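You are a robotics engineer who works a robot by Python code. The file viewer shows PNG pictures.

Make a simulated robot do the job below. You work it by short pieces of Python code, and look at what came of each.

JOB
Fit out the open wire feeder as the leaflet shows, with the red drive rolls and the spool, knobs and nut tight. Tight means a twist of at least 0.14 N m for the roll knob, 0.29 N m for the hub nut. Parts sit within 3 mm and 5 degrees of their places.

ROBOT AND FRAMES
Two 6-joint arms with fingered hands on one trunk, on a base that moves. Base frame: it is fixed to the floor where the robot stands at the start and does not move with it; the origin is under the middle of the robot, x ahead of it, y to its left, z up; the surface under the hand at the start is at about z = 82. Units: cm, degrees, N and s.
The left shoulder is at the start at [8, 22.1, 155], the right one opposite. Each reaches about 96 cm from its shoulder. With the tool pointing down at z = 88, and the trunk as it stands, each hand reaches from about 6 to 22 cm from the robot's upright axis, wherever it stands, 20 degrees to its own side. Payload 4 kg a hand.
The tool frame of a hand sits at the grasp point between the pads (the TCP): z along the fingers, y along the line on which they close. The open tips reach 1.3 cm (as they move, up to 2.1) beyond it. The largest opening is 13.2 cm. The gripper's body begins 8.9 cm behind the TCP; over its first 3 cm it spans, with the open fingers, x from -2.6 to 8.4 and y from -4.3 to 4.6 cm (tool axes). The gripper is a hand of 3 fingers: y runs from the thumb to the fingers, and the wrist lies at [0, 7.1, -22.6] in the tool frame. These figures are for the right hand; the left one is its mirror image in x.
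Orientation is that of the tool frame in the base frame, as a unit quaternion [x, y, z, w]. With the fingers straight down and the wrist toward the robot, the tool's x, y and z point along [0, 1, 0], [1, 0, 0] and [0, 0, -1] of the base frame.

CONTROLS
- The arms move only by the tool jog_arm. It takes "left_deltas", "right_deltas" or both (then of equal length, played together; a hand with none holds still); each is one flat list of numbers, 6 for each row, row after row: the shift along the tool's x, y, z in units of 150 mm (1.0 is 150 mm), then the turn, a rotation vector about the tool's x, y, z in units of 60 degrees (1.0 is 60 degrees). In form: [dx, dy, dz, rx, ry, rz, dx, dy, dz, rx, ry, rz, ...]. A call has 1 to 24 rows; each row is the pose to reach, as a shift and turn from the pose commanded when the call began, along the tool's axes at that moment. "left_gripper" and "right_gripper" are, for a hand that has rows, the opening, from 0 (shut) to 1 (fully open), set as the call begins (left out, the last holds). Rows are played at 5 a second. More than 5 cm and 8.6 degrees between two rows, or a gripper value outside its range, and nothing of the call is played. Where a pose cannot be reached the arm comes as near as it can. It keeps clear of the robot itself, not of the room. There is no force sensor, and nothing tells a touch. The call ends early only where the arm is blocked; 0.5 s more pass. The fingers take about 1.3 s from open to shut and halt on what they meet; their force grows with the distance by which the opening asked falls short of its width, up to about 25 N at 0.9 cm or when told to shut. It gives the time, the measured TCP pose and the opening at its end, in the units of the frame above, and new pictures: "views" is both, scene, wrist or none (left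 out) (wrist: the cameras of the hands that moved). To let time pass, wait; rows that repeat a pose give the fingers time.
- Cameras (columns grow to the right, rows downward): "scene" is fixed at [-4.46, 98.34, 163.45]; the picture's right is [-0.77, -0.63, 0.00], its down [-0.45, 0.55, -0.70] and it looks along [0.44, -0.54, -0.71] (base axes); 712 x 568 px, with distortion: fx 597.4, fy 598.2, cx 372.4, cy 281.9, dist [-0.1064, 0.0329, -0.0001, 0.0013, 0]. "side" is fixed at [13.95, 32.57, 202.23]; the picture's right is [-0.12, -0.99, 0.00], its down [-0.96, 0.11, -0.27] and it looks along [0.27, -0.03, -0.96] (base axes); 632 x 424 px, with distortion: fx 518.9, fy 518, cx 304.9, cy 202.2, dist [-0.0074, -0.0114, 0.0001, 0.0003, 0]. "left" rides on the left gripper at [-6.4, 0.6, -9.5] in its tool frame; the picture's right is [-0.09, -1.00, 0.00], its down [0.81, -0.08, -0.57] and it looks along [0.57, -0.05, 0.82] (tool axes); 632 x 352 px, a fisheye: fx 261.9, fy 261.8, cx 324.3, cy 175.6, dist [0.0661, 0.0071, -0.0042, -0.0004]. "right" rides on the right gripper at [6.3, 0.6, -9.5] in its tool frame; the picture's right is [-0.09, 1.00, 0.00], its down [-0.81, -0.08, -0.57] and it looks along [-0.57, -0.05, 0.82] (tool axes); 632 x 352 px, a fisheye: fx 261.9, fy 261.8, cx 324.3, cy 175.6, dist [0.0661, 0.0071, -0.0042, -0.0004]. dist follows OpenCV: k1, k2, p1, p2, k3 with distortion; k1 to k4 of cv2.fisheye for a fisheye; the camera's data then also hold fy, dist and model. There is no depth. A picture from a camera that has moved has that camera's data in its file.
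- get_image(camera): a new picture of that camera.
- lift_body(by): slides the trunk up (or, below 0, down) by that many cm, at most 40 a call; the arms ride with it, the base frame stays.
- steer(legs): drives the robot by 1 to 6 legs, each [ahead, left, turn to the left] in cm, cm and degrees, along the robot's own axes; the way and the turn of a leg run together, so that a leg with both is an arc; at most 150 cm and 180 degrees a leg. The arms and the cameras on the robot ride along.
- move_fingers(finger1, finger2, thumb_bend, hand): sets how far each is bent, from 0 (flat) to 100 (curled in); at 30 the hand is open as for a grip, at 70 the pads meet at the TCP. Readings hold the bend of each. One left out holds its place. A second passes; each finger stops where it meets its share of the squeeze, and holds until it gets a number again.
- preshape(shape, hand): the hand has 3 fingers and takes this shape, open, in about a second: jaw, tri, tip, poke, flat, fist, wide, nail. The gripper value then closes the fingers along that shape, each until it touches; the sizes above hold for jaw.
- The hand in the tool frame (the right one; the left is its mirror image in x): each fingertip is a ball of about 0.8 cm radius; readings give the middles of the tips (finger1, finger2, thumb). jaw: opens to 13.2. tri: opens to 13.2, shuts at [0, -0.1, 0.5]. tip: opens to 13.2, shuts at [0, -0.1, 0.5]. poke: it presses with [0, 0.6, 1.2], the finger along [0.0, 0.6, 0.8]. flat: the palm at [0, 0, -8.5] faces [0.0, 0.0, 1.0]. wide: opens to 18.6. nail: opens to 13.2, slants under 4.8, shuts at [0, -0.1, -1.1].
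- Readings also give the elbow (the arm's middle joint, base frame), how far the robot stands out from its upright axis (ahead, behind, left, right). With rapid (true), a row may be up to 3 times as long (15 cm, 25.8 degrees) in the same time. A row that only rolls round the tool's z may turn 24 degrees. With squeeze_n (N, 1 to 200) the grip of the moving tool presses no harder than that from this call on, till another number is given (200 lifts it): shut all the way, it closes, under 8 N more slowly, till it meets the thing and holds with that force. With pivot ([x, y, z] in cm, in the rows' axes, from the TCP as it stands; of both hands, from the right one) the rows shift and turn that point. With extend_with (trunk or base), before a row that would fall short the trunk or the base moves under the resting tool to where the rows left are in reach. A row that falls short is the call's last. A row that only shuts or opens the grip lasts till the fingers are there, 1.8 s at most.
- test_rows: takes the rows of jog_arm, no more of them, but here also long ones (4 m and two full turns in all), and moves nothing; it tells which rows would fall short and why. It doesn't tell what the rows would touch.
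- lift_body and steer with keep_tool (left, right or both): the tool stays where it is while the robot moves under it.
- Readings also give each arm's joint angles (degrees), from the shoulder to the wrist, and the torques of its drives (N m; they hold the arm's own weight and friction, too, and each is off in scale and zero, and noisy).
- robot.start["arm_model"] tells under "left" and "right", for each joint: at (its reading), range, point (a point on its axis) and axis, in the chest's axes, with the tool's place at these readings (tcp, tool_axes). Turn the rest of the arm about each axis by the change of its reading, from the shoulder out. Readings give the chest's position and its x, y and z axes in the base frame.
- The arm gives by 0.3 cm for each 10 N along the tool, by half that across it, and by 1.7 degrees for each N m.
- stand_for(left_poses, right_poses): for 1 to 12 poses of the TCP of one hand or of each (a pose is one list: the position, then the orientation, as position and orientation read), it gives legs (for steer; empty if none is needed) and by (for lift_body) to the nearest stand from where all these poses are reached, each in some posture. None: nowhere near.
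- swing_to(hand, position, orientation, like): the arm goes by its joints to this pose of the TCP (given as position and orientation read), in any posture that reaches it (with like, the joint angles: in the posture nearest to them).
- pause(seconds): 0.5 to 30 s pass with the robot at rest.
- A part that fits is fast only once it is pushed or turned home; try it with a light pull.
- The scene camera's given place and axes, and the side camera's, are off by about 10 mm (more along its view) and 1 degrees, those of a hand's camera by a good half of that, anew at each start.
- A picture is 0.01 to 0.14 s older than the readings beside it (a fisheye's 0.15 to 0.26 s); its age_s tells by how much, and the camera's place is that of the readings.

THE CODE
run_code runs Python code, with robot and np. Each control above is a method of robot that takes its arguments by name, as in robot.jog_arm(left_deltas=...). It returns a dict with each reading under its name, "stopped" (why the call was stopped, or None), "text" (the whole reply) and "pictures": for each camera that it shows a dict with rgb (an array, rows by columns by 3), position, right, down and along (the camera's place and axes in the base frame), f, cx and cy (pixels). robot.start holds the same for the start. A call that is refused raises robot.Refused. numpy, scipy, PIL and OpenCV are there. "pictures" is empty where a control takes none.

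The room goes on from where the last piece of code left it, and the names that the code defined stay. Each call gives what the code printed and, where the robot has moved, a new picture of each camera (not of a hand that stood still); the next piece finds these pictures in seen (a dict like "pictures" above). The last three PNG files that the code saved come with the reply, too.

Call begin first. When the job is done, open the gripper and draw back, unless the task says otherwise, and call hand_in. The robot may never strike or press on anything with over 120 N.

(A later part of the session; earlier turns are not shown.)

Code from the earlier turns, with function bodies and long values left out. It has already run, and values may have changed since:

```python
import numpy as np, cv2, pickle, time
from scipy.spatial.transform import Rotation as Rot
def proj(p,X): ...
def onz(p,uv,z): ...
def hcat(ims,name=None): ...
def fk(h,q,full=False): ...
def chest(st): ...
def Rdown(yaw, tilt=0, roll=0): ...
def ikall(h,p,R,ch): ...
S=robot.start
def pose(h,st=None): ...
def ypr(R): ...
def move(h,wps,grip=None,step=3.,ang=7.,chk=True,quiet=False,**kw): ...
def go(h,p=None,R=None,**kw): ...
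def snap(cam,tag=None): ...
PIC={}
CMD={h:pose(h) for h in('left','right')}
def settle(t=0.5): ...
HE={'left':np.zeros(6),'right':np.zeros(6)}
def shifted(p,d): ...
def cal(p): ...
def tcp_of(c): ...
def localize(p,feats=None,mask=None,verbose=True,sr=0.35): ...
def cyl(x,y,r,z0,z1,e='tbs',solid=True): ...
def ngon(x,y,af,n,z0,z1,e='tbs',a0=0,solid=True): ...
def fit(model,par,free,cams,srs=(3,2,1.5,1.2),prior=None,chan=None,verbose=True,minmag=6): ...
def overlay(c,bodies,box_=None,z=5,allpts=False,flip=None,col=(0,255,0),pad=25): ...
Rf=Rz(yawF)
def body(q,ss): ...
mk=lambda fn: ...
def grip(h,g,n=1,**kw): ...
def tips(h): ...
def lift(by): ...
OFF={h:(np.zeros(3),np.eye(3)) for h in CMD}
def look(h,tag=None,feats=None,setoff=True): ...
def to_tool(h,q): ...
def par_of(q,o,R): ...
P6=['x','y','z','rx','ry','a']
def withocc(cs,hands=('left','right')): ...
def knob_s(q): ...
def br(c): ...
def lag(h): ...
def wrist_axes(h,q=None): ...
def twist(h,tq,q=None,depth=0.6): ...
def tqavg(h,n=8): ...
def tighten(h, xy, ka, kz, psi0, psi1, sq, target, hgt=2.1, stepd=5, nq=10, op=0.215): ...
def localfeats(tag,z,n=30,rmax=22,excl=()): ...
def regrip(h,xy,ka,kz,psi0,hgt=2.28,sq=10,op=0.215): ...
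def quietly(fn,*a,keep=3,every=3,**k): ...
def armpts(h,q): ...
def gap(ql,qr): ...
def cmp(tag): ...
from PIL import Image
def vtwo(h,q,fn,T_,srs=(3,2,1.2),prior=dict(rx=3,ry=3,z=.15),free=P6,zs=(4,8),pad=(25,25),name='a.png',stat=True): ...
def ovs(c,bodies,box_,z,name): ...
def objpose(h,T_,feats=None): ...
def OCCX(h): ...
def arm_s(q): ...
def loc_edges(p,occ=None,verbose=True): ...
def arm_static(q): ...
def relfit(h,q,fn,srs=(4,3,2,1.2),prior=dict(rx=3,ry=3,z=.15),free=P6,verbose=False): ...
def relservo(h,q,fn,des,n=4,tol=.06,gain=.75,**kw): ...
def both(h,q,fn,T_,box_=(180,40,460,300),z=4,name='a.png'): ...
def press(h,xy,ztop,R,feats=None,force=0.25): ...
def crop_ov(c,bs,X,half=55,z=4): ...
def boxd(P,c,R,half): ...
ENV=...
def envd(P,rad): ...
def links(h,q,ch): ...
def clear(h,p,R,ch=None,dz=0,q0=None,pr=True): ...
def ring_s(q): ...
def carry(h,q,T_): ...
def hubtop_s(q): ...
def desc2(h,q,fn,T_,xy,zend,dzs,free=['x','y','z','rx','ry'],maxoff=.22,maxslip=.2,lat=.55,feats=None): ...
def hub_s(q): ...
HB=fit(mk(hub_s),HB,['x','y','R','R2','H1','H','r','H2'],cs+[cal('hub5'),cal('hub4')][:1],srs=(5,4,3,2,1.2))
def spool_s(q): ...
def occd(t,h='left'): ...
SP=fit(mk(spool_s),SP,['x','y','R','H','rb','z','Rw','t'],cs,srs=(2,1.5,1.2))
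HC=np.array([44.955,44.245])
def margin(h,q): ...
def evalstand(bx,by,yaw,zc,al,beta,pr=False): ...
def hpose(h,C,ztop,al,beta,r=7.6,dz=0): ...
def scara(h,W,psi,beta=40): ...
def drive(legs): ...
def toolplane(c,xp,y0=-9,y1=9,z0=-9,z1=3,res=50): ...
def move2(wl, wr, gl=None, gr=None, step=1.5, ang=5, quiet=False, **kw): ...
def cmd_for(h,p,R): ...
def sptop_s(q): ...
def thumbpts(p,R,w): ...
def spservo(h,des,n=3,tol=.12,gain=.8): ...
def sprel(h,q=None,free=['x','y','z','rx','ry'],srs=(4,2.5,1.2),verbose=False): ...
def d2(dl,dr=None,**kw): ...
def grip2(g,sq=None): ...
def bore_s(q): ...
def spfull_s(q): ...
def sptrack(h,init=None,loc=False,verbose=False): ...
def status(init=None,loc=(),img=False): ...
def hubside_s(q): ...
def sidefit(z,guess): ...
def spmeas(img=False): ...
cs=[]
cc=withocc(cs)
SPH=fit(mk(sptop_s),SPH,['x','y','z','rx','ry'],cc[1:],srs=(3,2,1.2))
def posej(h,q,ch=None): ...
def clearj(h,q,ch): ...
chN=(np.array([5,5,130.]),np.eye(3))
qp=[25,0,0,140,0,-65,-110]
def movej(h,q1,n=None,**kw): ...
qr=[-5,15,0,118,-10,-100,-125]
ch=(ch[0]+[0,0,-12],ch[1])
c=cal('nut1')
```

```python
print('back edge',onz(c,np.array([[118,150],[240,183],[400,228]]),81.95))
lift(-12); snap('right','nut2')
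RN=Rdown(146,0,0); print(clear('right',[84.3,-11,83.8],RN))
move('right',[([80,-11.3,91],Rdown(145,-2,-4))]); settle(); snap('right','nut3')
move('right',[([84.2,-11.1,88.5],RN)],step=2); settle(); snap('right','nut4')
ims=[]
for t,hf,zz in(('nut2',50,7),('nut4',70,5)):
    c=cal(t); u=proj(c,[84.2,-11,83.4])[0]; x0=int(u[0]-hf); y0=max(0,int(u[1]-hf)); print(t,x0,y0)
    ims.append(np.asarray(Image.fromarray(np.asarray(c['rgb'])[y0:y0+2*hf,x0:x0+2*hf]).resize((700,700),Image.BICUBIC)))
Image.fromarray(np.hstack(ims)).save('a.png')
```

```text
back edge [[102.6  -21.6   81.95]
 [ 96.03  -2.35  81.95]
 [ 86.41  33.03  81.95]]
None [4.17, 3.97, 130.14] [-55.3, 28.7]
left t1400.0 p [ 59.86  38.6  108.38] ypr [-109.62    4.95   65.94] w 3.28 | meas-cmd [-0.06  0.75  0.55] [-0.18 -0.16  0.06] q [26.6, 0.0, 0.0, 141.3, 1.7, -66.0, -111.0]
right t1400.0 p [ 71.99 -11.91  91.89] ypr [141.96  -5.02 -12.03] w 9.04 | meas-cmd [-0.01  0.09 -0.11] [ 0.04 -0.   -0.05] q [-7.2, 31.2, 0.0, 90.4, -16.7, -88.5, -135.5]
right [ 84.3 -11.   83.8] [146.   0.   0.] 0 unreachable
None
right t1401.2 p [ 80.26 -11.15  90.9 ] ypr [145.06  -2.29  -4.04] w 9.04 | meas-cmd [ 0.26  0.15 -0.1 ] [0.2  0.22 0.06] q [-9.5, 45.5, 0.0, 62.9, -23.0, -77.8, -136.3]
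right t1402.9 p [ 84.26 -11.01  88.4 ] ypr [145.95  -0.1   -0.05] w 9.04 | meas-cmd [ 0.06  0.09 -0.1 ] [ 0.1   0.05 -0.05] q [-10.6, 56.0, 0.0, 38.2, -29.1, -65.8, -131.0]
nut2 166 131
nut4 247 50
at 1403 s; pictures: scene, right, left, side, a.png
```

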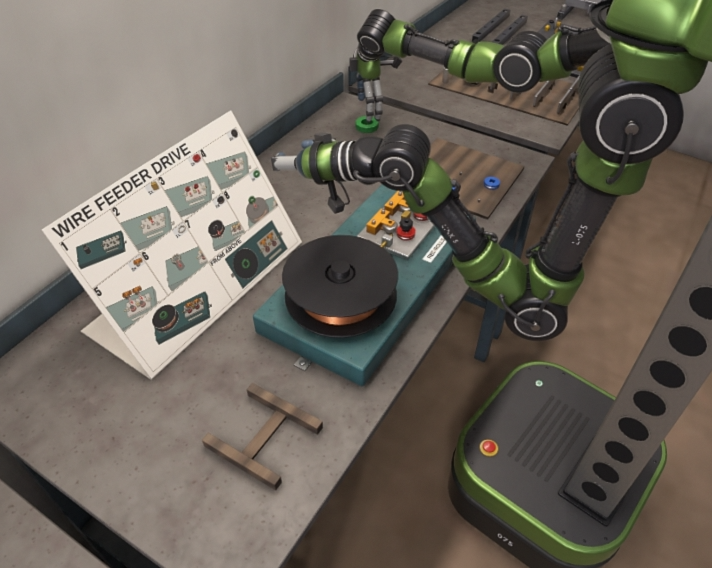

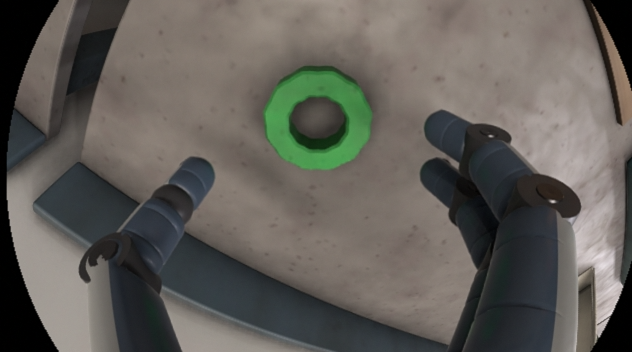

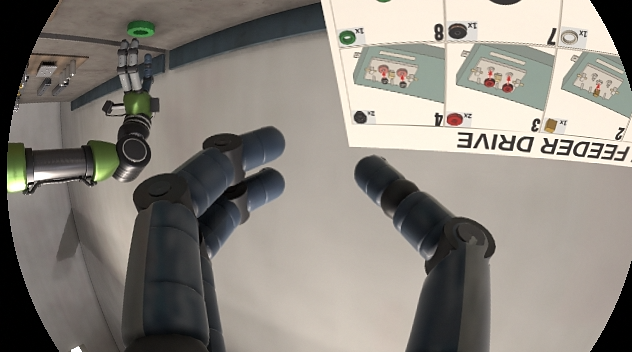

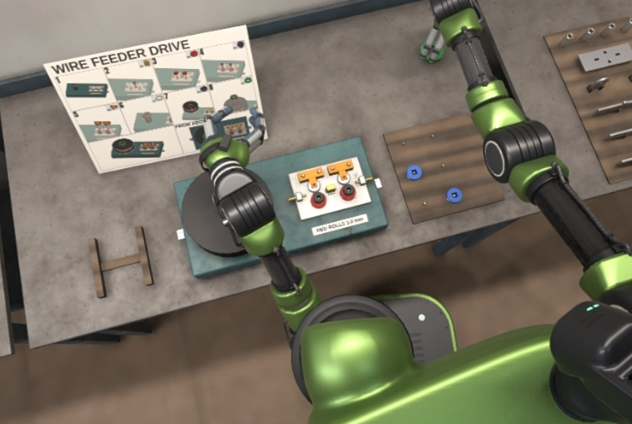

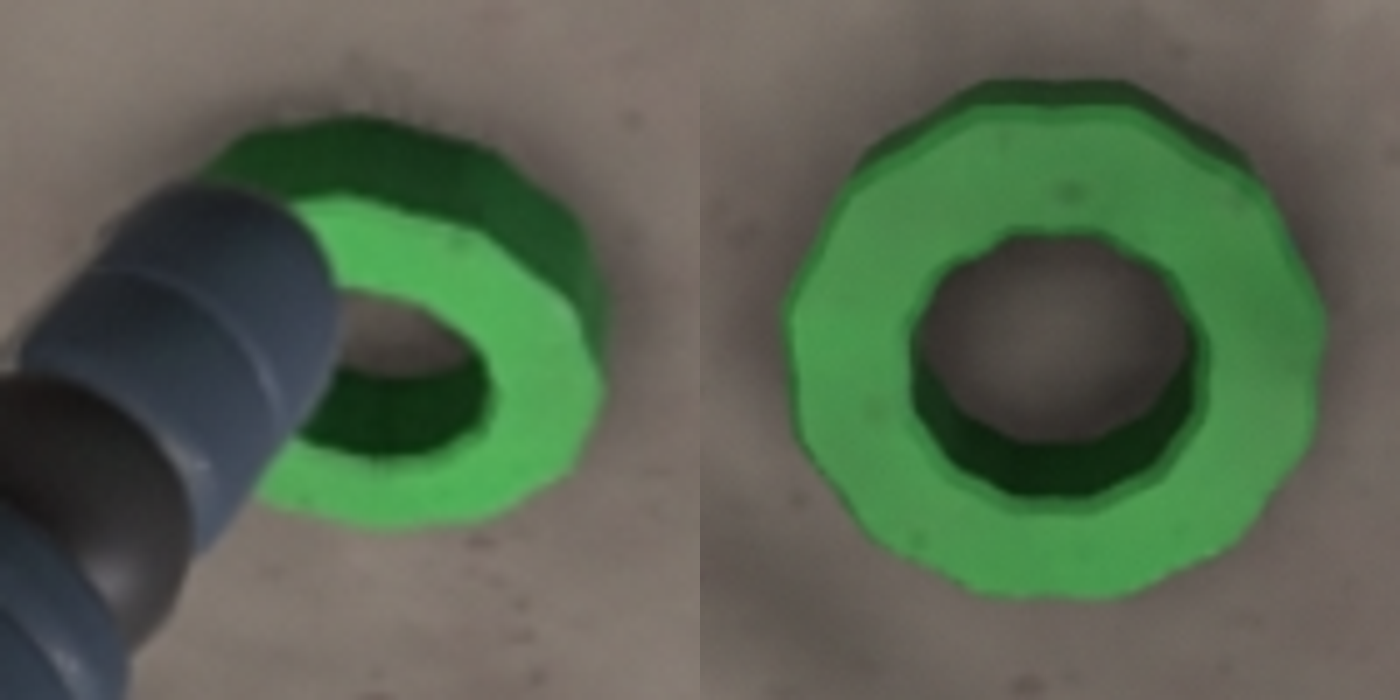

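```python
def nut_s(q):
    a=ngon(0,0,q['af'],12,0,q['h'],'tb'); b=ngon(0,0,q['ai'],12,0,q['h'],'tb',solid=False); a['n']=b['n']=6; return [a,b]
def nut_s(q):
    a=ngon(0,0,q['af'],12,0,q['h'],'tb'); b=ngon(0,0,q['ai'],12,0,q['h'],'t',solid=False); a['n']=b['n']=6; return [a,b]
cs=[occd('nut%d'%i,'right') for i in(1,2,3,4)]
best=None
X=onz(cs[3],np.array([247+352/5,50+360/5]),83.7)[0]; print(X)
v=onz(cs[3],np.array([[247+280/5,50+105/5],[247+435/5,50+105/5]]),83.7); e=v[1]-v[0]; a0=np.degrees(np.arctan2(e[1],e[0])); print(a0,np.linalg.norm(e))
NT=dict(x=X[0],y=X[1],z=81.95,a=a0%30,af=6.4,ai=3.3,h=1.75,rx=0,ry=0)
NT=fit(mk(nut_s),NT,['x','y','af','ai','a'],cs[3:],srs=(5,3,2,1.2))
NT=fit(mk(nut_s),NT,['x','y','z','af','ai','a','h'],cs,srs=(3,2,1.2))
hcat([crop_ov(c,mk(nut_s)(NT),[NT['x'],NT['y'],83],half=hf,z=zz) for c,hf,zz in zip(cs[2:],(58,58),(6,6))],'a.png')
move('right',[(CMD['right'][0]+[0,0,2.5],RN)],quiet=True); lift(-2.5)
print(clear('right',[84.3,-11,83.8],RN))
```

```text
[ 84.16 -11.04  83.7 ]
140.15284096170473 1.5599884682836385
fit n 166 med 0.17 x=84.258(0.004) y=-10.956(0.004) af=5.921(0.010) ai=3.160(0.007) a=19.372(0.585)
fit n 613 med 0.24 x=84.282(0.008) y=-10.909(0.006) z=82.163(0.019) af=5.968(0.010) ai=3.192(0.007) a=19.491(0.380) h=1.417(0.019)
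None [4.2, 3.95, 127.78] [-52.8, 31.2]
left t1405.8 p [ 59.87  38.41 105.82] ypr [-109.67    5.09   65.82] w 3.28 | meas-cmd [-0.05  0.56  0.49] [-0.   -0.09  0.03] q [26.5, -0.3, 0.0, 141.4, 1.7, -65.8, -110.9]
right t1405.8 p [ 84.21 -10.82  88.56] ypr [145.95   0.     0.  ] w 9.04 | meas-cmd [0.01 0.28 0.06] [-0.    0.   -0.05] q [-10.6, 55.9, 0.0, 42.8, -28.3, -69.7, -133.3]
right [ 84.3 -11.   83.8] [146.   0.   0.] 0 [-10, 59, 27, -31, -60, -127] elbow [ 45. -13. 112.] min table 7.2
(array([ -10.49,   59.37,    0.  ,   27.46,  -30.86,  -59.53, -127.1 ]), np.float64(7.210499182275308))
at 1406 s; pictures: scene, left, side, a.png
```

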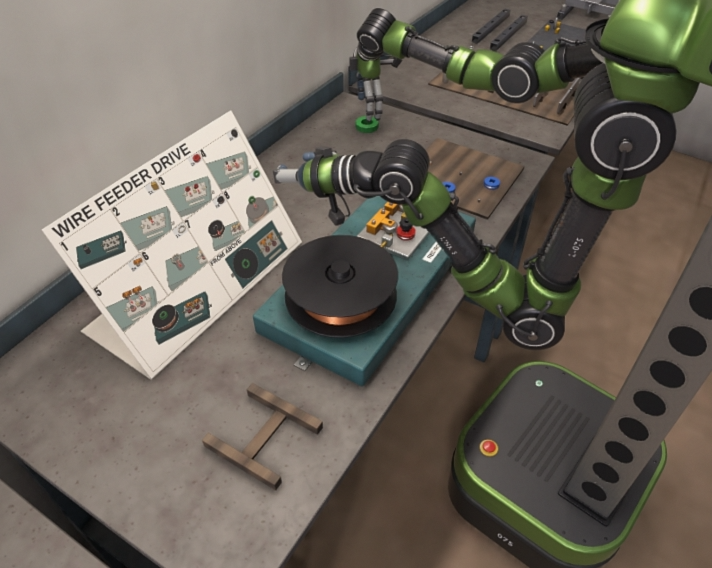

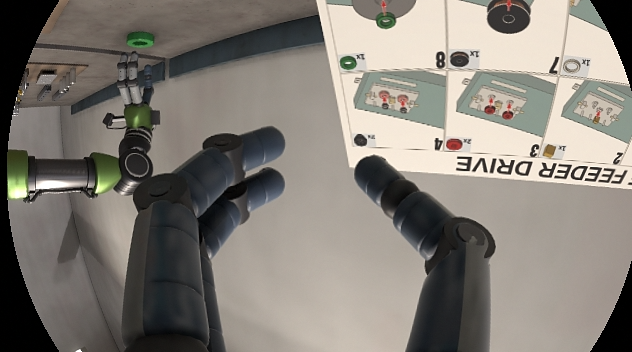

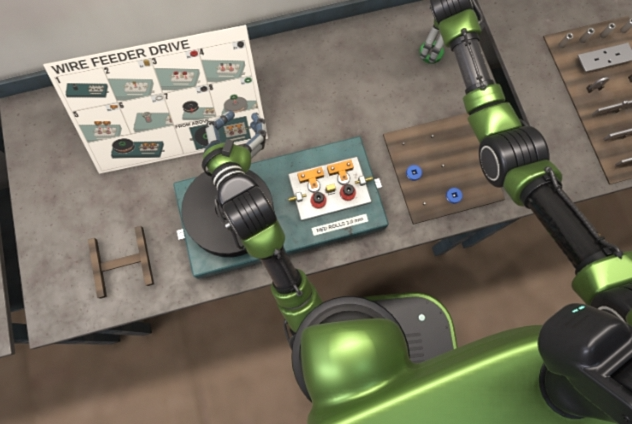

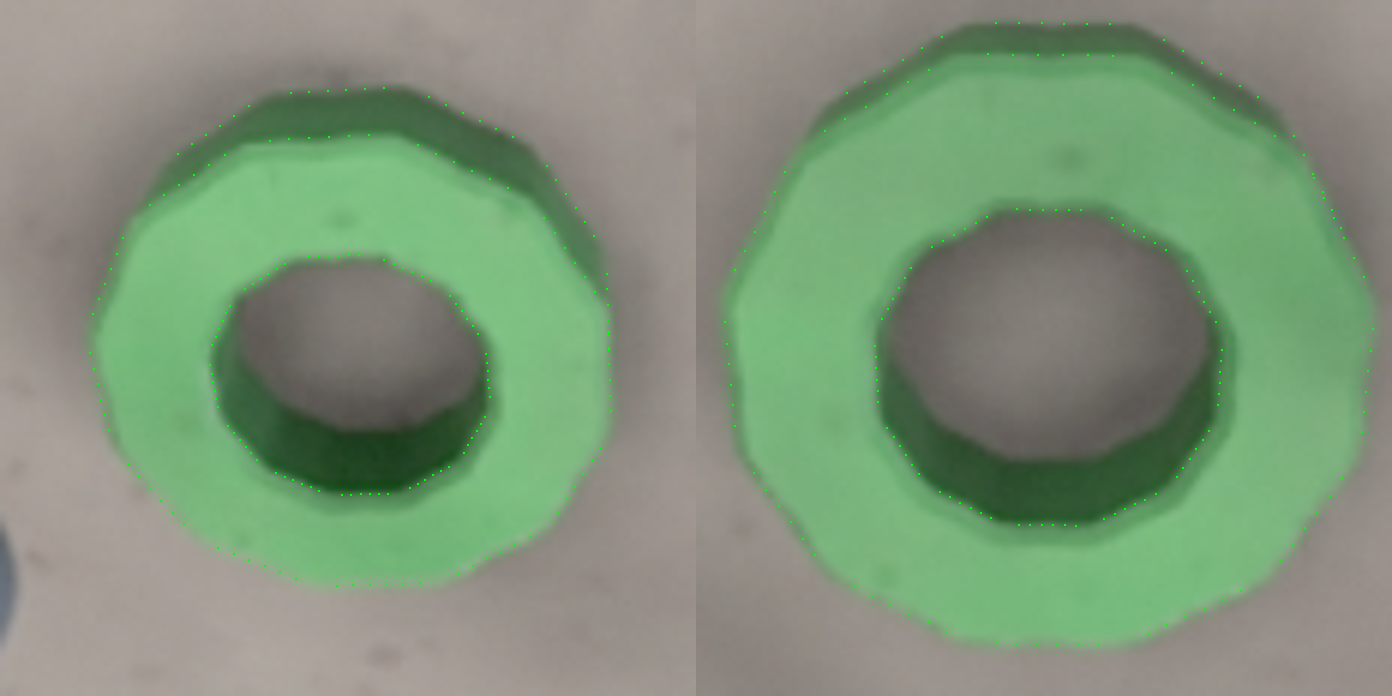

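```python
NT.update(af=5.97,ai=3.19,h=1.42)
RN=Rdown(139.5,0,0); print(clear('right',[84.3,-11,83.7],RN))
kw=dict(free=['x','y','z','a'],prior=None)
go('right',np.array([NT['x'],NT['y']-.2,86.3]),RN,step=1,grip=0.6); settle()
NT,T_,cc=relservo('right',NT,nut_s,(0,0.05,3.4),n=2,tol=.12,**kw)
NT,T_,cc=relservo('right',NT,nut_s,(0,0.05,1.65),n=5,tol=.07,gain=.7,**kw)
grip('right',0.0,n=1,squeeze_n=12); settle(1.0); tips('right')
NT,T_,cc=relfit('right',NT,nut_s,verbose=True); print(T_[0],T_[1][:,2])
go('right',CMD['right'][0]+[0,0,3],step=.7); settle()
NT=carry('right',NT,T_); NT,TN,cc=relfit('right',NT,nut_s,verbose=True); print(TN[0],TN[1]); tips('right')
hcat([overlay(cc[0],mk(nut_s)(NT),z=5,pad=50)],'a.png')
```

```text
right [ 84.3 -11.   83.7] [140.   0.   0.] 0 [-11, 65, 17, -35, -59, -117] elbow [ 46. -12. 115.] min table 7.1
(array([ -10.95,   64.59,    0.  ,   16.66,  -35.45,  -58.65, -116.78]), np.float64(7.110498303937428))
right t1407.3 p [ 84.49 -10.79  86.36] ypr [139.29  -0.25   0.26] w 7.8 | meas-cmd [0.21 0.32 0.06] [-0.04  0.36 -0.21] q [-11.1, 59.3, 0.0, 32.5, -32.6, -67.6, -123.0]
  rs 0 in tool [0.15 0.02 4.14] yaw -150.32 world [ 84.29 -10.86  82.25]
  rs 1 in tool [0.02 0.01 3.65] yaw -150.28 world [ 84.35 -10.86  82.12]
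  rs 2 in tool [ 0.02 -0.03  3.43] yaw -150.59 world [ 84.37 -10.83  82.12]
  rs 0 in tool [ 0.01 -0.03  3.44] yaw -150.52 world [ 84.37 -10.83  82.12]
  rs 1 in tool [-0.08  0.06  2.2 ] yaw -150.2 world [ 84.43 -10.82  82.11]
  rs 2 in tool [-0.07  0.02  1.79] yaw -150.29 world [ 84.41 -10.93  82.23]
  rs 3 in tool [0.02 0.07 1.66] yaw -150.21 world [ 84.34 -10.94  82.19]
right jaw w 5.44 bend [53.0, 53.0, 54.0] tips [[1.21, 3.55, 0.5], [-1.16, 3.57, 0.56], [0.04, -3.54, 0.43]]
fit n 156 med 0.16 x=84.241(0.009) y=-10.863(0.008) z=82.234(0.013) rx=-0.364(0.264) ry=-0.127(0.241) a=19.307(0.451)
[0.03 0.19 1.63] [ 0.    0.01 -1.  ]
right t1418.2 p [ 84.44 -10.97  86.95] ypr [139.29  -0.2    0.16] w 5.44 | meas-cmd [0.07 0.24 0.13] [ 0.01  0.26 -0.21] q [-11.0, 58.8, 0.0, 35.1, -32.1, -69.3, -124.4]
fit n 159 med 0.15 x=84.286(0.008) y=-10.846(0.008) z=85.313(0.012) rx=-0.703(0.282) ry=-0.378(0.214) a=19.238(0.474)
[0.03 0.18 1.64] [[-0.87 -0.5   0.  ]
 [-0.5   0.87  0.02]
 [-0.01  0.01 -1.  ]]
right jaw w 5.44 bend [53.0, 53.0, 54.0] tips [[1.21, 3.55, 0.5], [-1.16, 3.57, 0.56], [0.04, -3.54, 0.43]]
at 1419 s; pictures: scene, right, side, a.png
```

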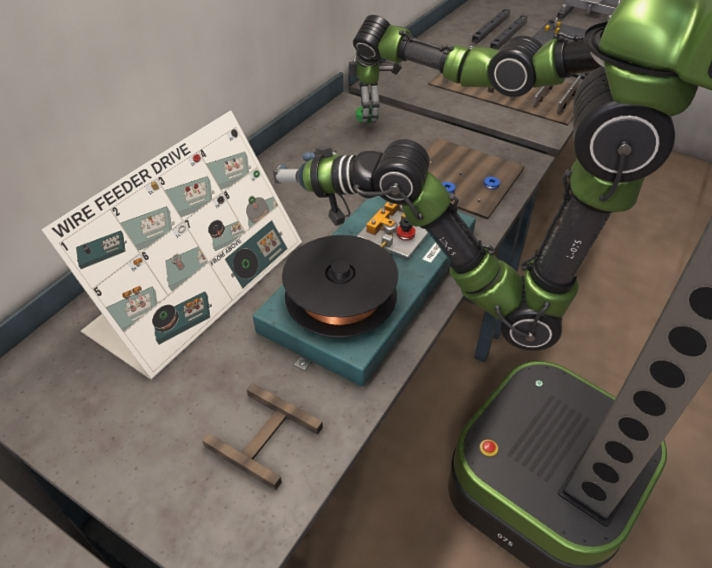

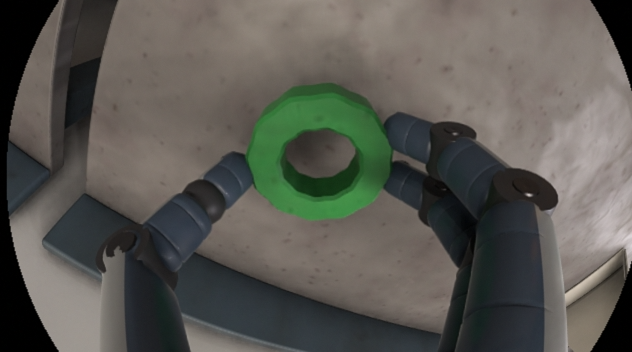

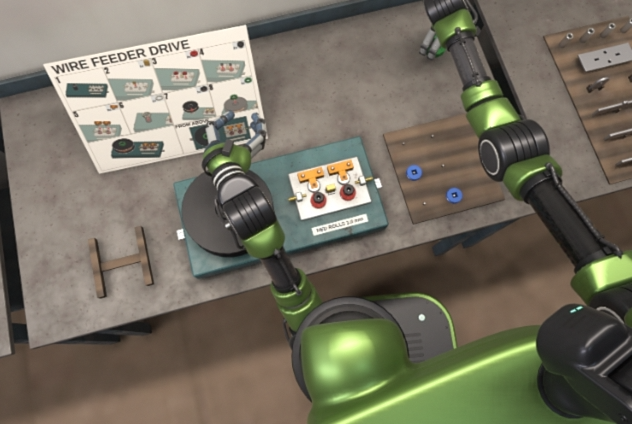

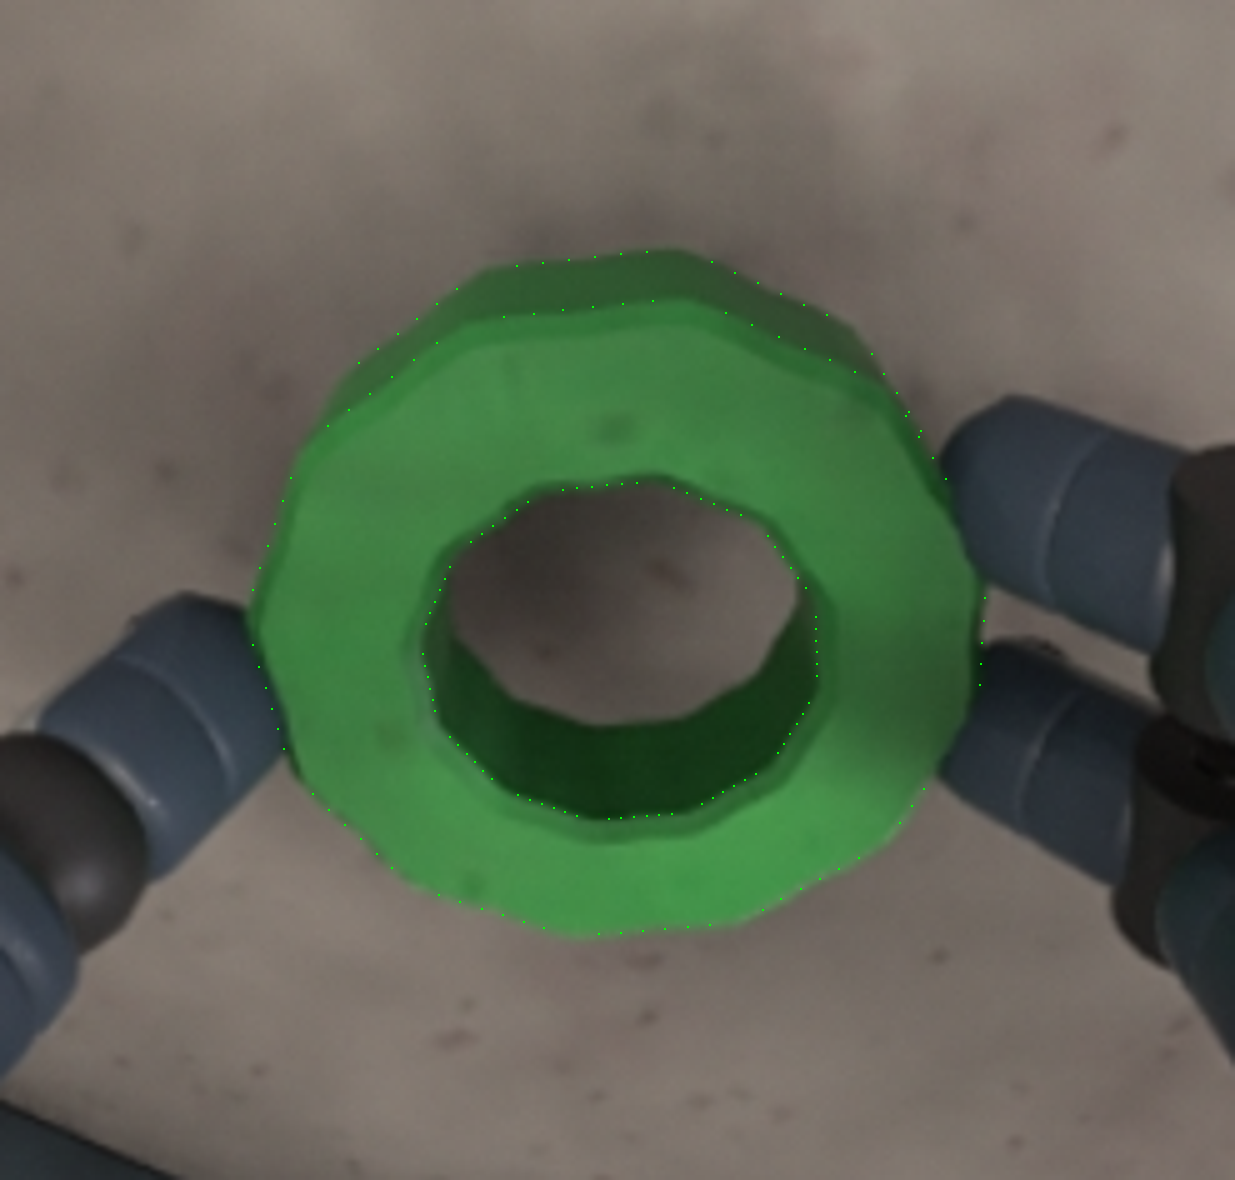

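```python
move('right',[([82,-11,91],Rdown(141,0,0)),([72,-12,95],Rdown(142,0,0))],step=2.2)
lift(29)
def yawrange(h,ch,z=95.5):
    out=[]
    for psi in range(180,-181,-20):
        R=Rdown(psi,0,0); qs=[q for q in ikall(h,np.r_[HC,z],R,ch) if q[5]<0]
        out.append('%d:%s'%(psi,('%d/%d'%(qs[0][5],qs[0][6])) if qs else '-'))
    return ' '.join(out)
for bx,by in((-6,55),(-14,58),(-20,58)):
    print(bx,by,yawrange('right',(np.array([bx,by,156.8]),np.eye(3))))
```

```text
right t1420.9 p [ 72.   -11.73  95.07] ypr [141.95   0.05  -0.1 ] w 5.45 | meas-cmd [0.   0.27 0.07] [ 0.05 -0.1  -0.05] q [-12.2, 38.1, 0.0, 88.9, -29.2, -96.9, -142.3]
None [4.16, 4.08, 156.56] [-81.8, 2.2]
left t1425.7 p [ 59.79  38.57 134.8 ] ypr [-109.72    5.01   65.93] w 3.28 | meas-cmd [-0.13  0.72  0.47] [-0.11 -0.16 -0.03] q [26.6, 0.1, 0.0, 141.6, 1.8, -66.4, -111.0]
right t1425.7 p [ 71.99 -11.72 124.01] ypr [141.95  -0.1   -0.05] w 5.45 | meas-cmd [-0.01  0.28  0.01] [ 0.1   0.05 -0.05] q [-12.1, 38.0, 0.0, 88.8, -29.2, -96.9, -142.3]
-6 55 180:-56/-159 160:-64/-133 140:-75/-113 120:-87/-96 100:-99/-80 80:-109/-64 60:- 40:- 20:- 0:- -20:- -40:-114/54 -60:-105/71 -80:-94/87 -100:-82/104 -120:-70/122 -140:-59/145 -160:- -180:-56/-159
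-14 58 180:-52/-166 160:-58/-139 140:-68/-117 120:-80/-99 100:-91/-82 80:-101/-65 60:-108/-47 40:-112/-28 20:-114/-10 0:-114/8 -20:-112/27 -40:-108/46 -60:-101/63 -80:-92/80 -100:-81/97 -120:-69/116 -140:-59/137 -160:-52/164 -180:-52/-166
-20 58 180:-48/-167 160:-53/-139 140:-63/-115 120:-74/-96 100:-83/-77 80:-85/-55 60:- 40:- 20:- 0:- -20:- -40:- -60:- -80:-84/74 -100:-75/92 -120:-65/112 -140:-55/134 -160:-48/162 -180:-48/-167
at 1426 s; pictures: scene, right, left, side
```

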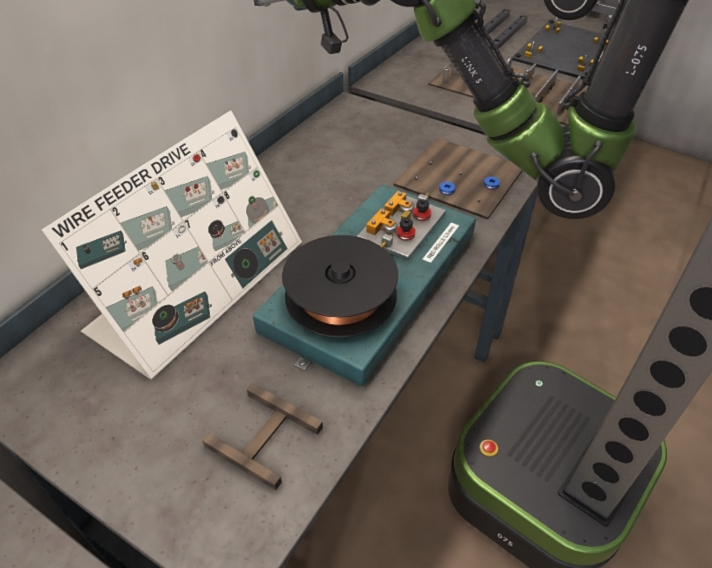

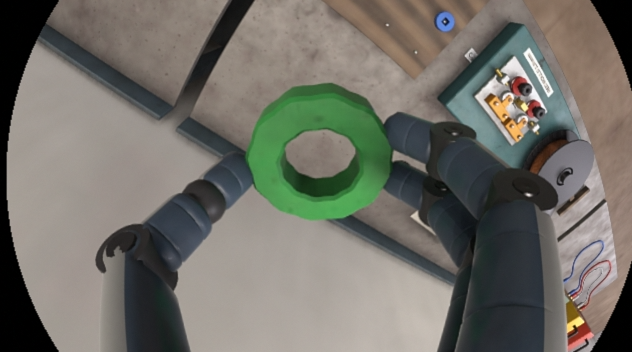

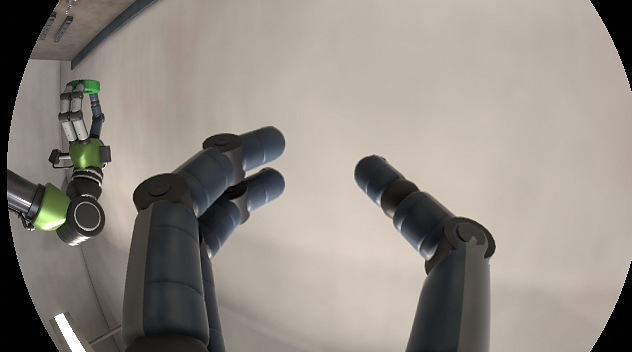

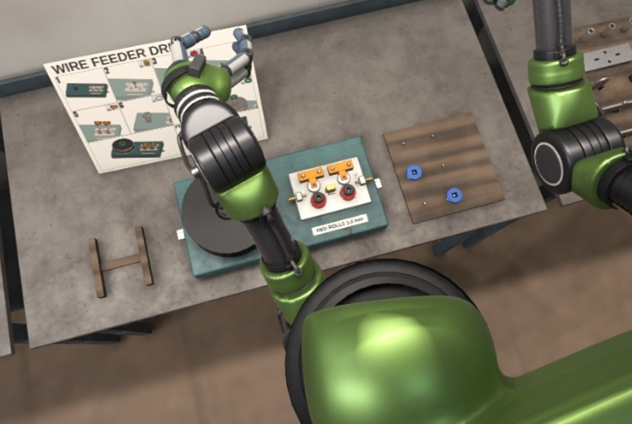

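```python
drive([[-15.3,0,1],[0,53,0]])
RN=Rdown(170,0,0)
print(yawrange('right',chest(S)))
move('right',[([52,42,112],Rdown(155,0,0)),(np.r_[HC,101]-[0,.1,0],RN)],step=2.5); settle()
NT=carry('right',NT,TN); NT,TN,cc=relfit('right',NT,nut_s,verbose=True); print(TN[0],TN[1][:,2])
try: c=look('right')
except Exception as e: print(e)
c=cal('last_right')
hcat([overlay(br(c),mk(nut_s)(NT)+mk(sptop_s)(dict(SPH,x=HC[0],y=HC[1],z=87.95))+mk(hubtop_s)(HB),box_=(130,0,530,300),z=3,flip=False)],'a.png')
```

```text
None
t: 1431.0
left_position: [45.15, 90.82, 134.79]
left_orientation: [0.822, -0.167, 0.542, 0.057]
left_gripper_width: 3.28
left_shape: jaw
left_bend: [60.0, 60.0, 60.0]
left_fingertips: [[-1.18, 2.5, 0.51], [1.25, 2.39, 0.52], [-0.08, -2.67, 0.36]]
left_joint angles: [26.6, 0.2, 0.0, 141.6, 1.8, -66.5, -111.0]
left_joint torques: [3.03, 7.4, -2.95, 6.44, 0.08, 1.1, -0.1]
left_elbow: [1.05, 79.82, 119.17]
right_position: [57.3, 40.55, 124.03]
right_orientation: [-0.438, 0.899, 0.001, 0.0]
right_gripper_width: 5.45
right_shape: jaw
right_bend: [53.0, 53.0, 54.0]
right_fingertips: [[1.21, 3.55, 0.5
left t1432.0 p [ 45.1   90.61 134.81] ypr [-109.89    4.96   65.83] w 3.28 | meas-cmd [-0.09  0.63  0.48] [-0.13 -0.06 -0.16] q [26.6, 0.2, 0.0, 141.6, 1.8, -66.5, -111.0]
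right t1432.0 p [ 57.37  40.37 123.97] ypr [141.95  -0.1   -0.05] w 5.45 | meas-cmd [ 0.13  0.24 -0.03] [ 0.1   0.05 -0.01] q [-12.1, 38.1, 0.0, 88.8, -29.2, -96.9, -142.3]
chest [-10.59  56.25 156.39] yaw -1.0142322152194012
180:-54/-162 160:-61/-137 140:-72/-116 120:-84/-98 100:-95/-81 80:-105/-64 60:-113/-47 40:- 20:- 0:- -20:- -40:-112/50 -60:-103/68 -80:-93/84 -100:-82/101 -120:-70/119 -140:-60/141 -160:-54/168 -180:-54/-162
right t1435.2 p [ 45.08  44.55 101.08] ypr [170.02   0.15  -0.18] w 5.45 | meas-cmd [0.12 0.41 0.08] [ 0.15 -0.18  0.02] q [-16.9, 7.4, 0.0, 95.5, -17.8, -66.3, -152.2]
fit n 159 med 0.16 x=44.865(0.005) y=44.536(0.009) z=99.408(0.012) rx=-1.167(0.251) ry=-0.636(0.196) a=50.014(0.460)
[0.04 0.18 1.62] [-0.    0.02 -1.  ]
localize: too few 1
  true tcp [ 45.04  44.54 101.03] [169.83   0.32  -0.26] true-cmd [0.09 0.39 0.03]
at 1436 s; pictures: scene, right, left, side, a.png
```

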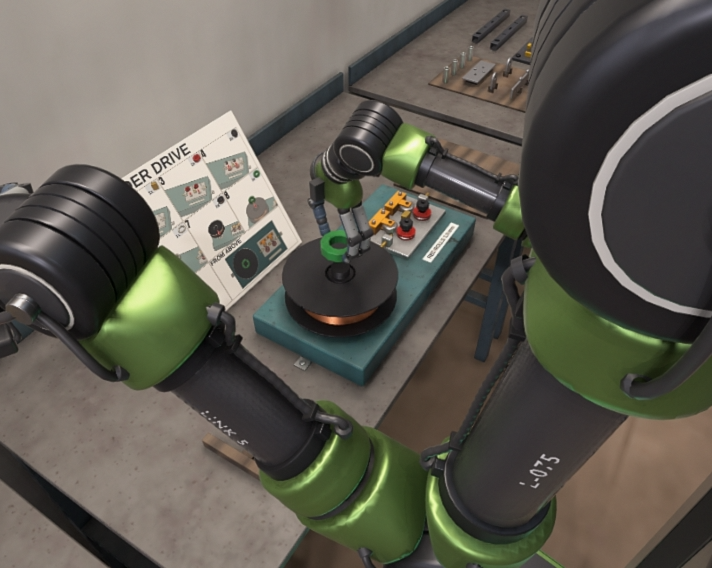

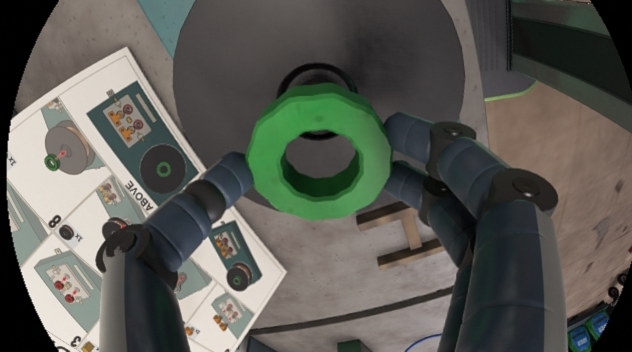

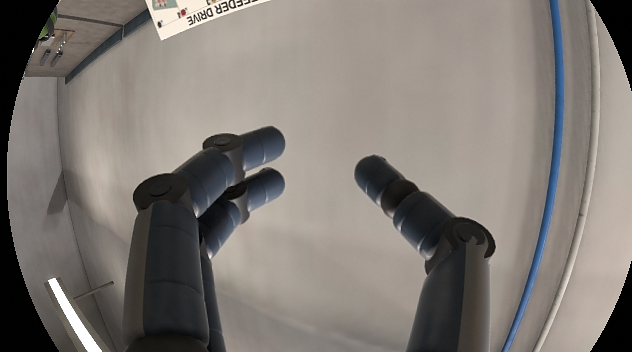

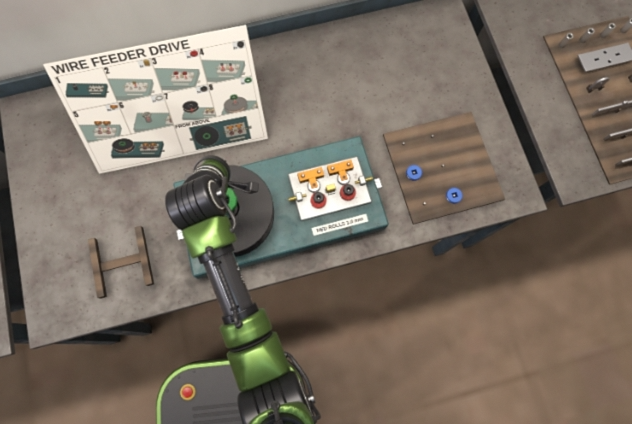

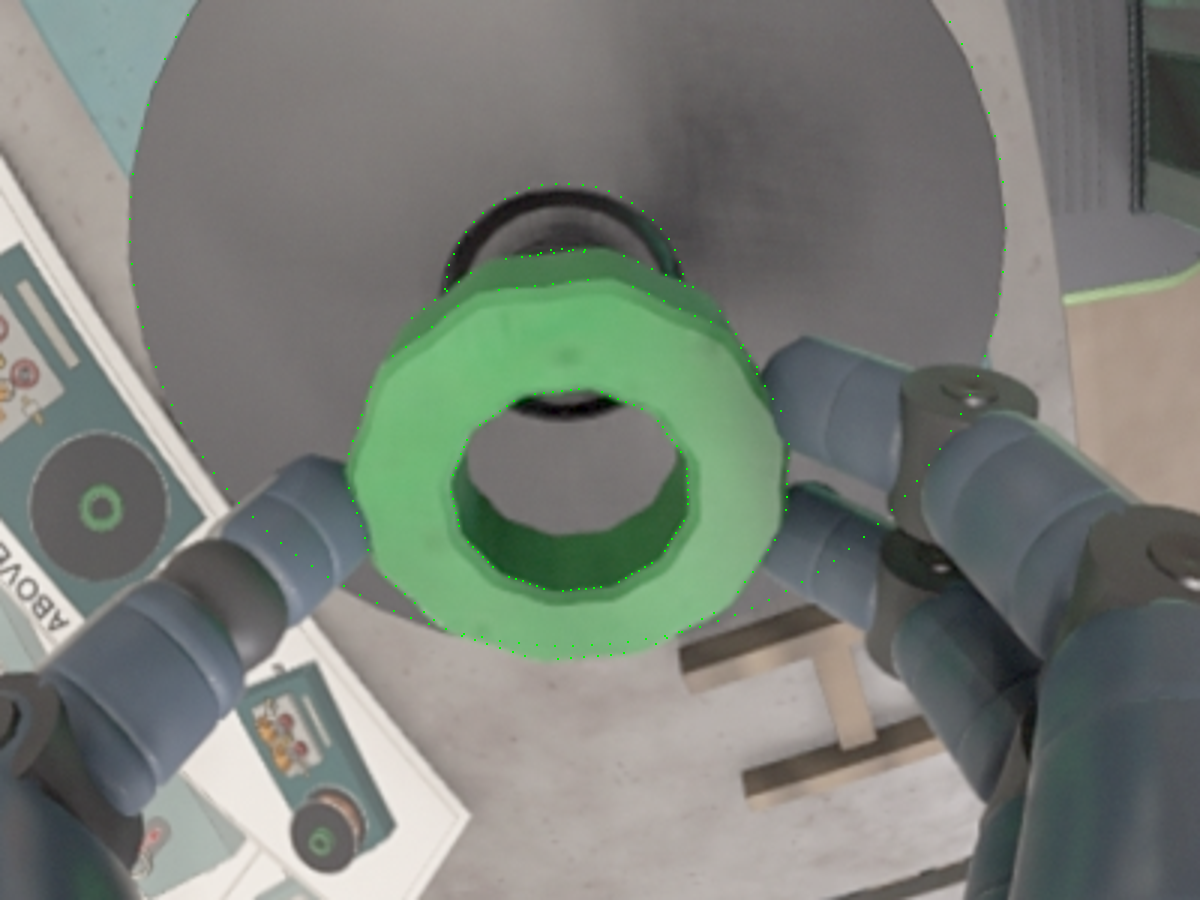

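```python
cs=[]
for psi,sh in((170,5),(100,5)):
    R=Rdown(psi,0,0); move('right',[(np.r_[HC,99.5]-R[:,0]*sh,R)],quiet=True); settle(); snap('right','hb%d'%psi); cs.append(occd('hb%d'%psi,'right'))
def rim_s(q):
    a=cyl(0,0,q['R'],q['H']-q['t'],q['H'],'t'); a['n']=140; return [a]
def sh_s(q):
    a=cyl(0,0,2.2,6,6.55,'t'); a['n']=60; b=cyl(0,0,1.6,6.55,8.04,'t'); b['n']=48; return [a,b]
ims=[]
for c in cs:
    p,R=PIC['hb170' if c is cs[0] else 'hb100']['tcp']; o=p+R@TN[0]
    c['occ']=np.vstack([c['occ']]+[np.r_[o+[2.2*np.cos(a),2.2*np.sin(a),.7],1.35][None] for a in np.arange(0,6.28,.3)])
    s=fit(mk(rim_s),dict(SPH,x=HC[0],y=HC[1],z=87.95,rx=0,ry=0),['x','y','z'],[c],srs=(4,2,1.2))
    b=fit(lambda q,c=None:[body(q,bore_s(q)),body(HB,[dict(sh_s(HB)[1],e='')])],s,['x','y','rb'],[c],srs=(2,1.2))
    hq=fit(mk(sh_s),dict(HB,x=s['x'],y=s['y'],z=s['z']-1.07),['x','y'],[c],srs=(2,1.2))
    print('hub-rim',hq['x']-s['x'],hq['y']-s['y'],'bore-rim',b['x']-s['x'],b['y']-s['y'])
    ims.append(crop_ov(c,mk(sh_s)(hq)+mk(bore_s)(b),[s['x'],s['y'],93.8],half=55,z=6))
hcat(ims,'a.png')
pl_,Rl_=hpose('left',HC,93.5,75,42,r=19,dz=1.5); r=clear('left',pl_,Rl_)
for psi in(180,140,100,60): print(psi,gap(r[0],clear('right',np.r_[HC,95.5],Rdown(psi,0,0),pr=False)[0]))
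```

```text
fit n 41 med 0.24 x=45.137(0.010) y=44.299(0.026) z=87.983(0.014)
fit n 37 med 0.07 x=45.165(0.006) y=44.287(0.011) rb=2.691(0.006)
fit n 55 med 0.40 x=45.085(0.011) y=44.179(0.007)
hub-rim -0.05231286755211073 -0.12009496717650592 bore-rim 0.02731633250676424 -0.012310037904576632
fit n 42 med 0.12 x=45.039(0.024) y=44.184(0.007) z=88.015(0.012)
fit n 37 med 0.09 x=45.064(0.009) y=44.177(0.005) rb=2.691(0.005)
fit n 55 med 0.40 x=44.945(0.007) y=44.113(0.010)
hub-rim -0.09339703343431438 -0.07078547344789854 bore-rim 0.02470190564143593 -0.006814116443301543
left [49.9 62.6 95. ] [-105.  -42.    0.] 0 [-5, 31, 49, 2, -80, -99] elbow [ 20.  76. 126.] min spool 11.6
180 19.004925637245925
140 19.004925637260364
100 19.004925640344187
60 19.004925636973308
at 1441 s; pictures: scene, right, side, a.png
```

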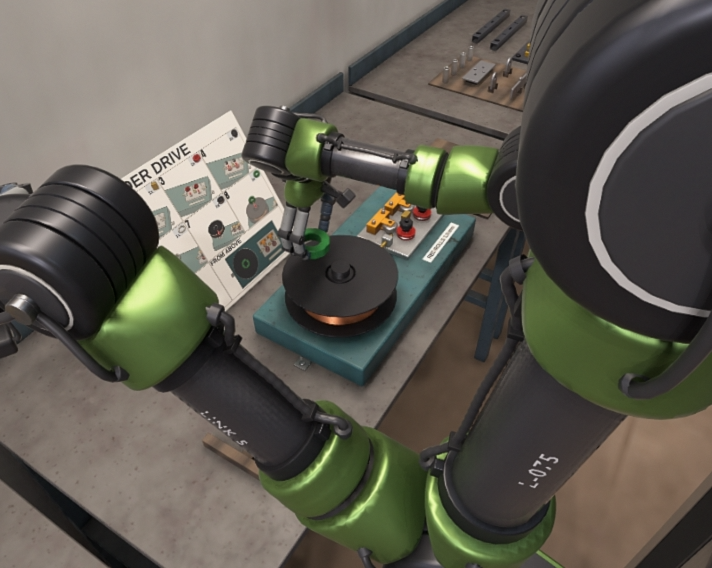

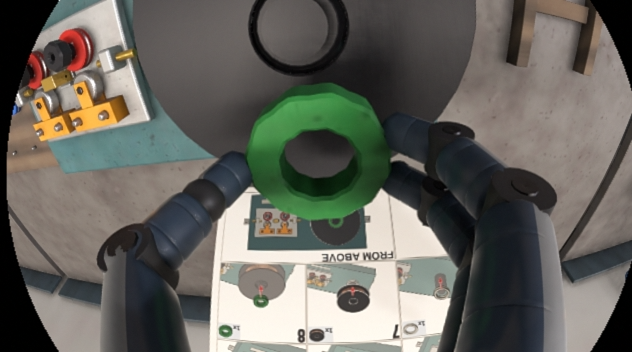

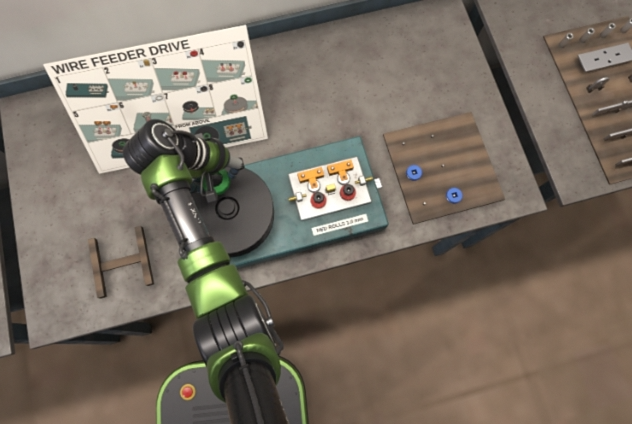

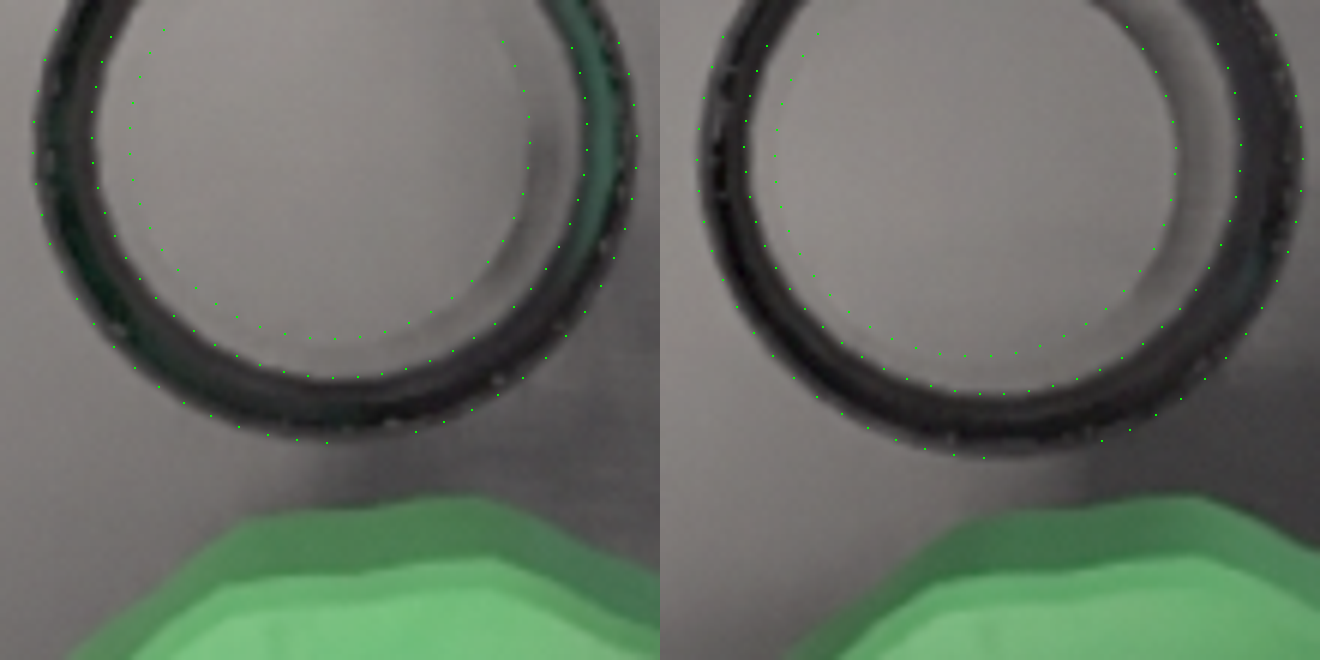

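```python
SREF=dict(SPH,x=HC[0]+.05,y=HC[1]+.07,z=88.0,rx=0,ry=0)
def rimloc(h,tag=None):
    p=snap(h,tag or 'last_'+h); p['cmd']=CMD[h]; c=shifted({k:v for k,v in p.items() if k!='fit'},HE[h]); cc=withocc([c])[0]
    o=np.array([NT['x'],NT['y'],NT['z']]) if not HOLD else pose('right')[0]+pose('right')[1]@TN[0]
    cc['occ']=np.vstack([cc['occ']]+[np.r_[o+[2.2*np.cos(a),2.2*np.sin(a),.7],1.4][None] for a in np.arange(0,6.28,.3)])
    s=fit(mk(rim_s),SREF,['x','y','z'],[cc],srs=(5,3,2,1.2),verbose=False,prior=dict(x=.03,y=.03,z=.03)); d=np.array([s[k]-SREF[k] for k in 'xyz'])
    c=dict(c); c['position']=c['position']-d; p['fit']=c; t=tcp_of(c); OFF[h]=(t[0]-CMD[h][0],t[1]@CMD[h][1].T); return c,d
HOLD=True
def nmeas(pr=True,free=P6,srs=(3,2,1.2)):
    global NT,TN
    c,d=rimloc('right'); cc=withocc([c]); t=tcp_of(c)
    if HOLD: NT=par_of(NT,t[0]+t[1]@TN[0],t[1]@TN[1])
    NT=fit(mk(nut_s),NT,free,cc,srs=srs,verbose=False,prior=dict(rx=2,ry=2)); T2=to_tool('right',NT)
    if pr: print('  nut',np.array([NT['x'],NT['y']])-HC,'z %.2f'%NT['z'],'tilt %.1f %.1f'%(NT['rx'],NT['ry']),'a %.1f'%NT['a'],'psi %.1f'%ypr(t[1])[0],'in tool',T2[0],'off',OFF['right'][0],'rimd',d)
    if HOLD: TN=T2
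    return cc
RN=Rdown(178,0,0)
move('right',[(np.r_[HC,99.5],Rdown(140,0,0)),(np.r_[HC,98.6]-[.1,.3,0],RN)],quiet=True)
rl=clear('left',pl_+[0,3,10],Rl_,pr=False); movej('left',rl[0],grip=0.6); move('left',[(pl_-[0,.6,.5],Rl_)]); settle()
def nservo(z,n=3,tol=.04,gain=.7,ztol=.12,rot=False):
    for i in range(n+1):
        cc=nmeas(); e=np.r_[HC,z]-[NT['x'],NT['y'],NT['z']]
        if (np.hypot(e[0],e[1])<tol and abs(e[2])<ztol and not rot) or i==n: break
        Q=np.eye(3)
        if rot:
            nz=body(NT,[])[1][:,2]; Q=Rot.from_rotvec(np.cross(nz,[0,0,1])*.8).as_matrix(); rot=False
        arm=CMD['right'][1]@TN[0]; go('right',CMD['right'][0]+e*gain+arm-Q@arm,Q@CMD['right'][1],quiet=True,step=.5,chk=False); settle()
    return cc
cc=nservo(95.9,n=2,tol=.1,rot=True,gain=.85); cc=nservo(95.35,n=4)
cl,d=rimloc('left'); print(d)
hcat([overlay(br(cc[0]),mk(nut_s)(NT)+mk(rim_s)(SREF)+mk(sh_s)(HB),box_=(130,0,530,300),z=3,flip=False)],'a.png')
hcat([crop_ov(cl,mk(nut_s)(NT)+mk(sh_s)(HB),[HC[0],HC[1],95],half=50,z=9)],'b.png')
```

```text
left t1448.9 p [ 49.83  66.36 105.65] ypr [-105.15  -41.81    0.38] w 7.98 | meas-cmd [-0.04  0.76  0.65] [ 0.12 -0.32  0.1 ] q [-1.3, 26.7, 0.0, 74.3, 1.8, -101.0, -102.3]
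left t1450.4 p [49.67 62.66 95.  ] ypr [-105.19  -41.83    0.15] w 7.98 | meas-cmd [-0.2   0.66  0.5 ] [ 0.14 -0.15 -0.09] q [-5.2, 29.3, 0.0, 52.0, 1.9, -81.4, -99.2]
  nut [-0.13  0.13] z 96.96 tilt -0.1 -0.5 a 57.7 psi 178.0 in tool [0.02 0.15 1.67] off [0.12 0.45 0.03] rimd [ 0.08 -0.06 -0.08]
  nut [-0.02 -0.07] z 96.00 tilt -0.2 -0.3 a 57.8 psi 177.8 in tool [0.03 0.16 1.67] off [ 0.12  0.36 -0.03] rimd [0.07 0.02 0.16]
  nut [-0.02 -0.07] z 96.00 tilt -0.2 -0.3 a 57.7 psi 177.8 in tool [0.03 0.16 1.67] off [ 0.12  0.36 -0.03] rimd [0.07 0.02 0.16]
  nut [0.   0.04] z 95.61 tilt -0.7 -0.0 a 57.6 psi 177.9 in tool [0.04 0.17 1.67] off [0.14 0.43 0.03] rimd [-0.   -0.13 -0.06]
  nut [ 0.03 -0.05] z 95.37 tilt -0.6 -0.2 a 57.5 psi 177.9 in tool [0.04 0.17 1.67] off [ 0.17  0.37 -0.02] rimd [ 0.04 -0.08  0.03]
  nut [-0.   -0.02] z 95.37 tilt -0.6 -0.2 a 57.7 psi 177.9 in tool [0.04 0.17 1.67] off [ 0.16  0.36 -0.01] rimd [ 0.04 -0.07  0.04]
[-0.02  0.06  0.01]
at 1456 s; pictures: scene, right, left, side, a.png, b.png
```

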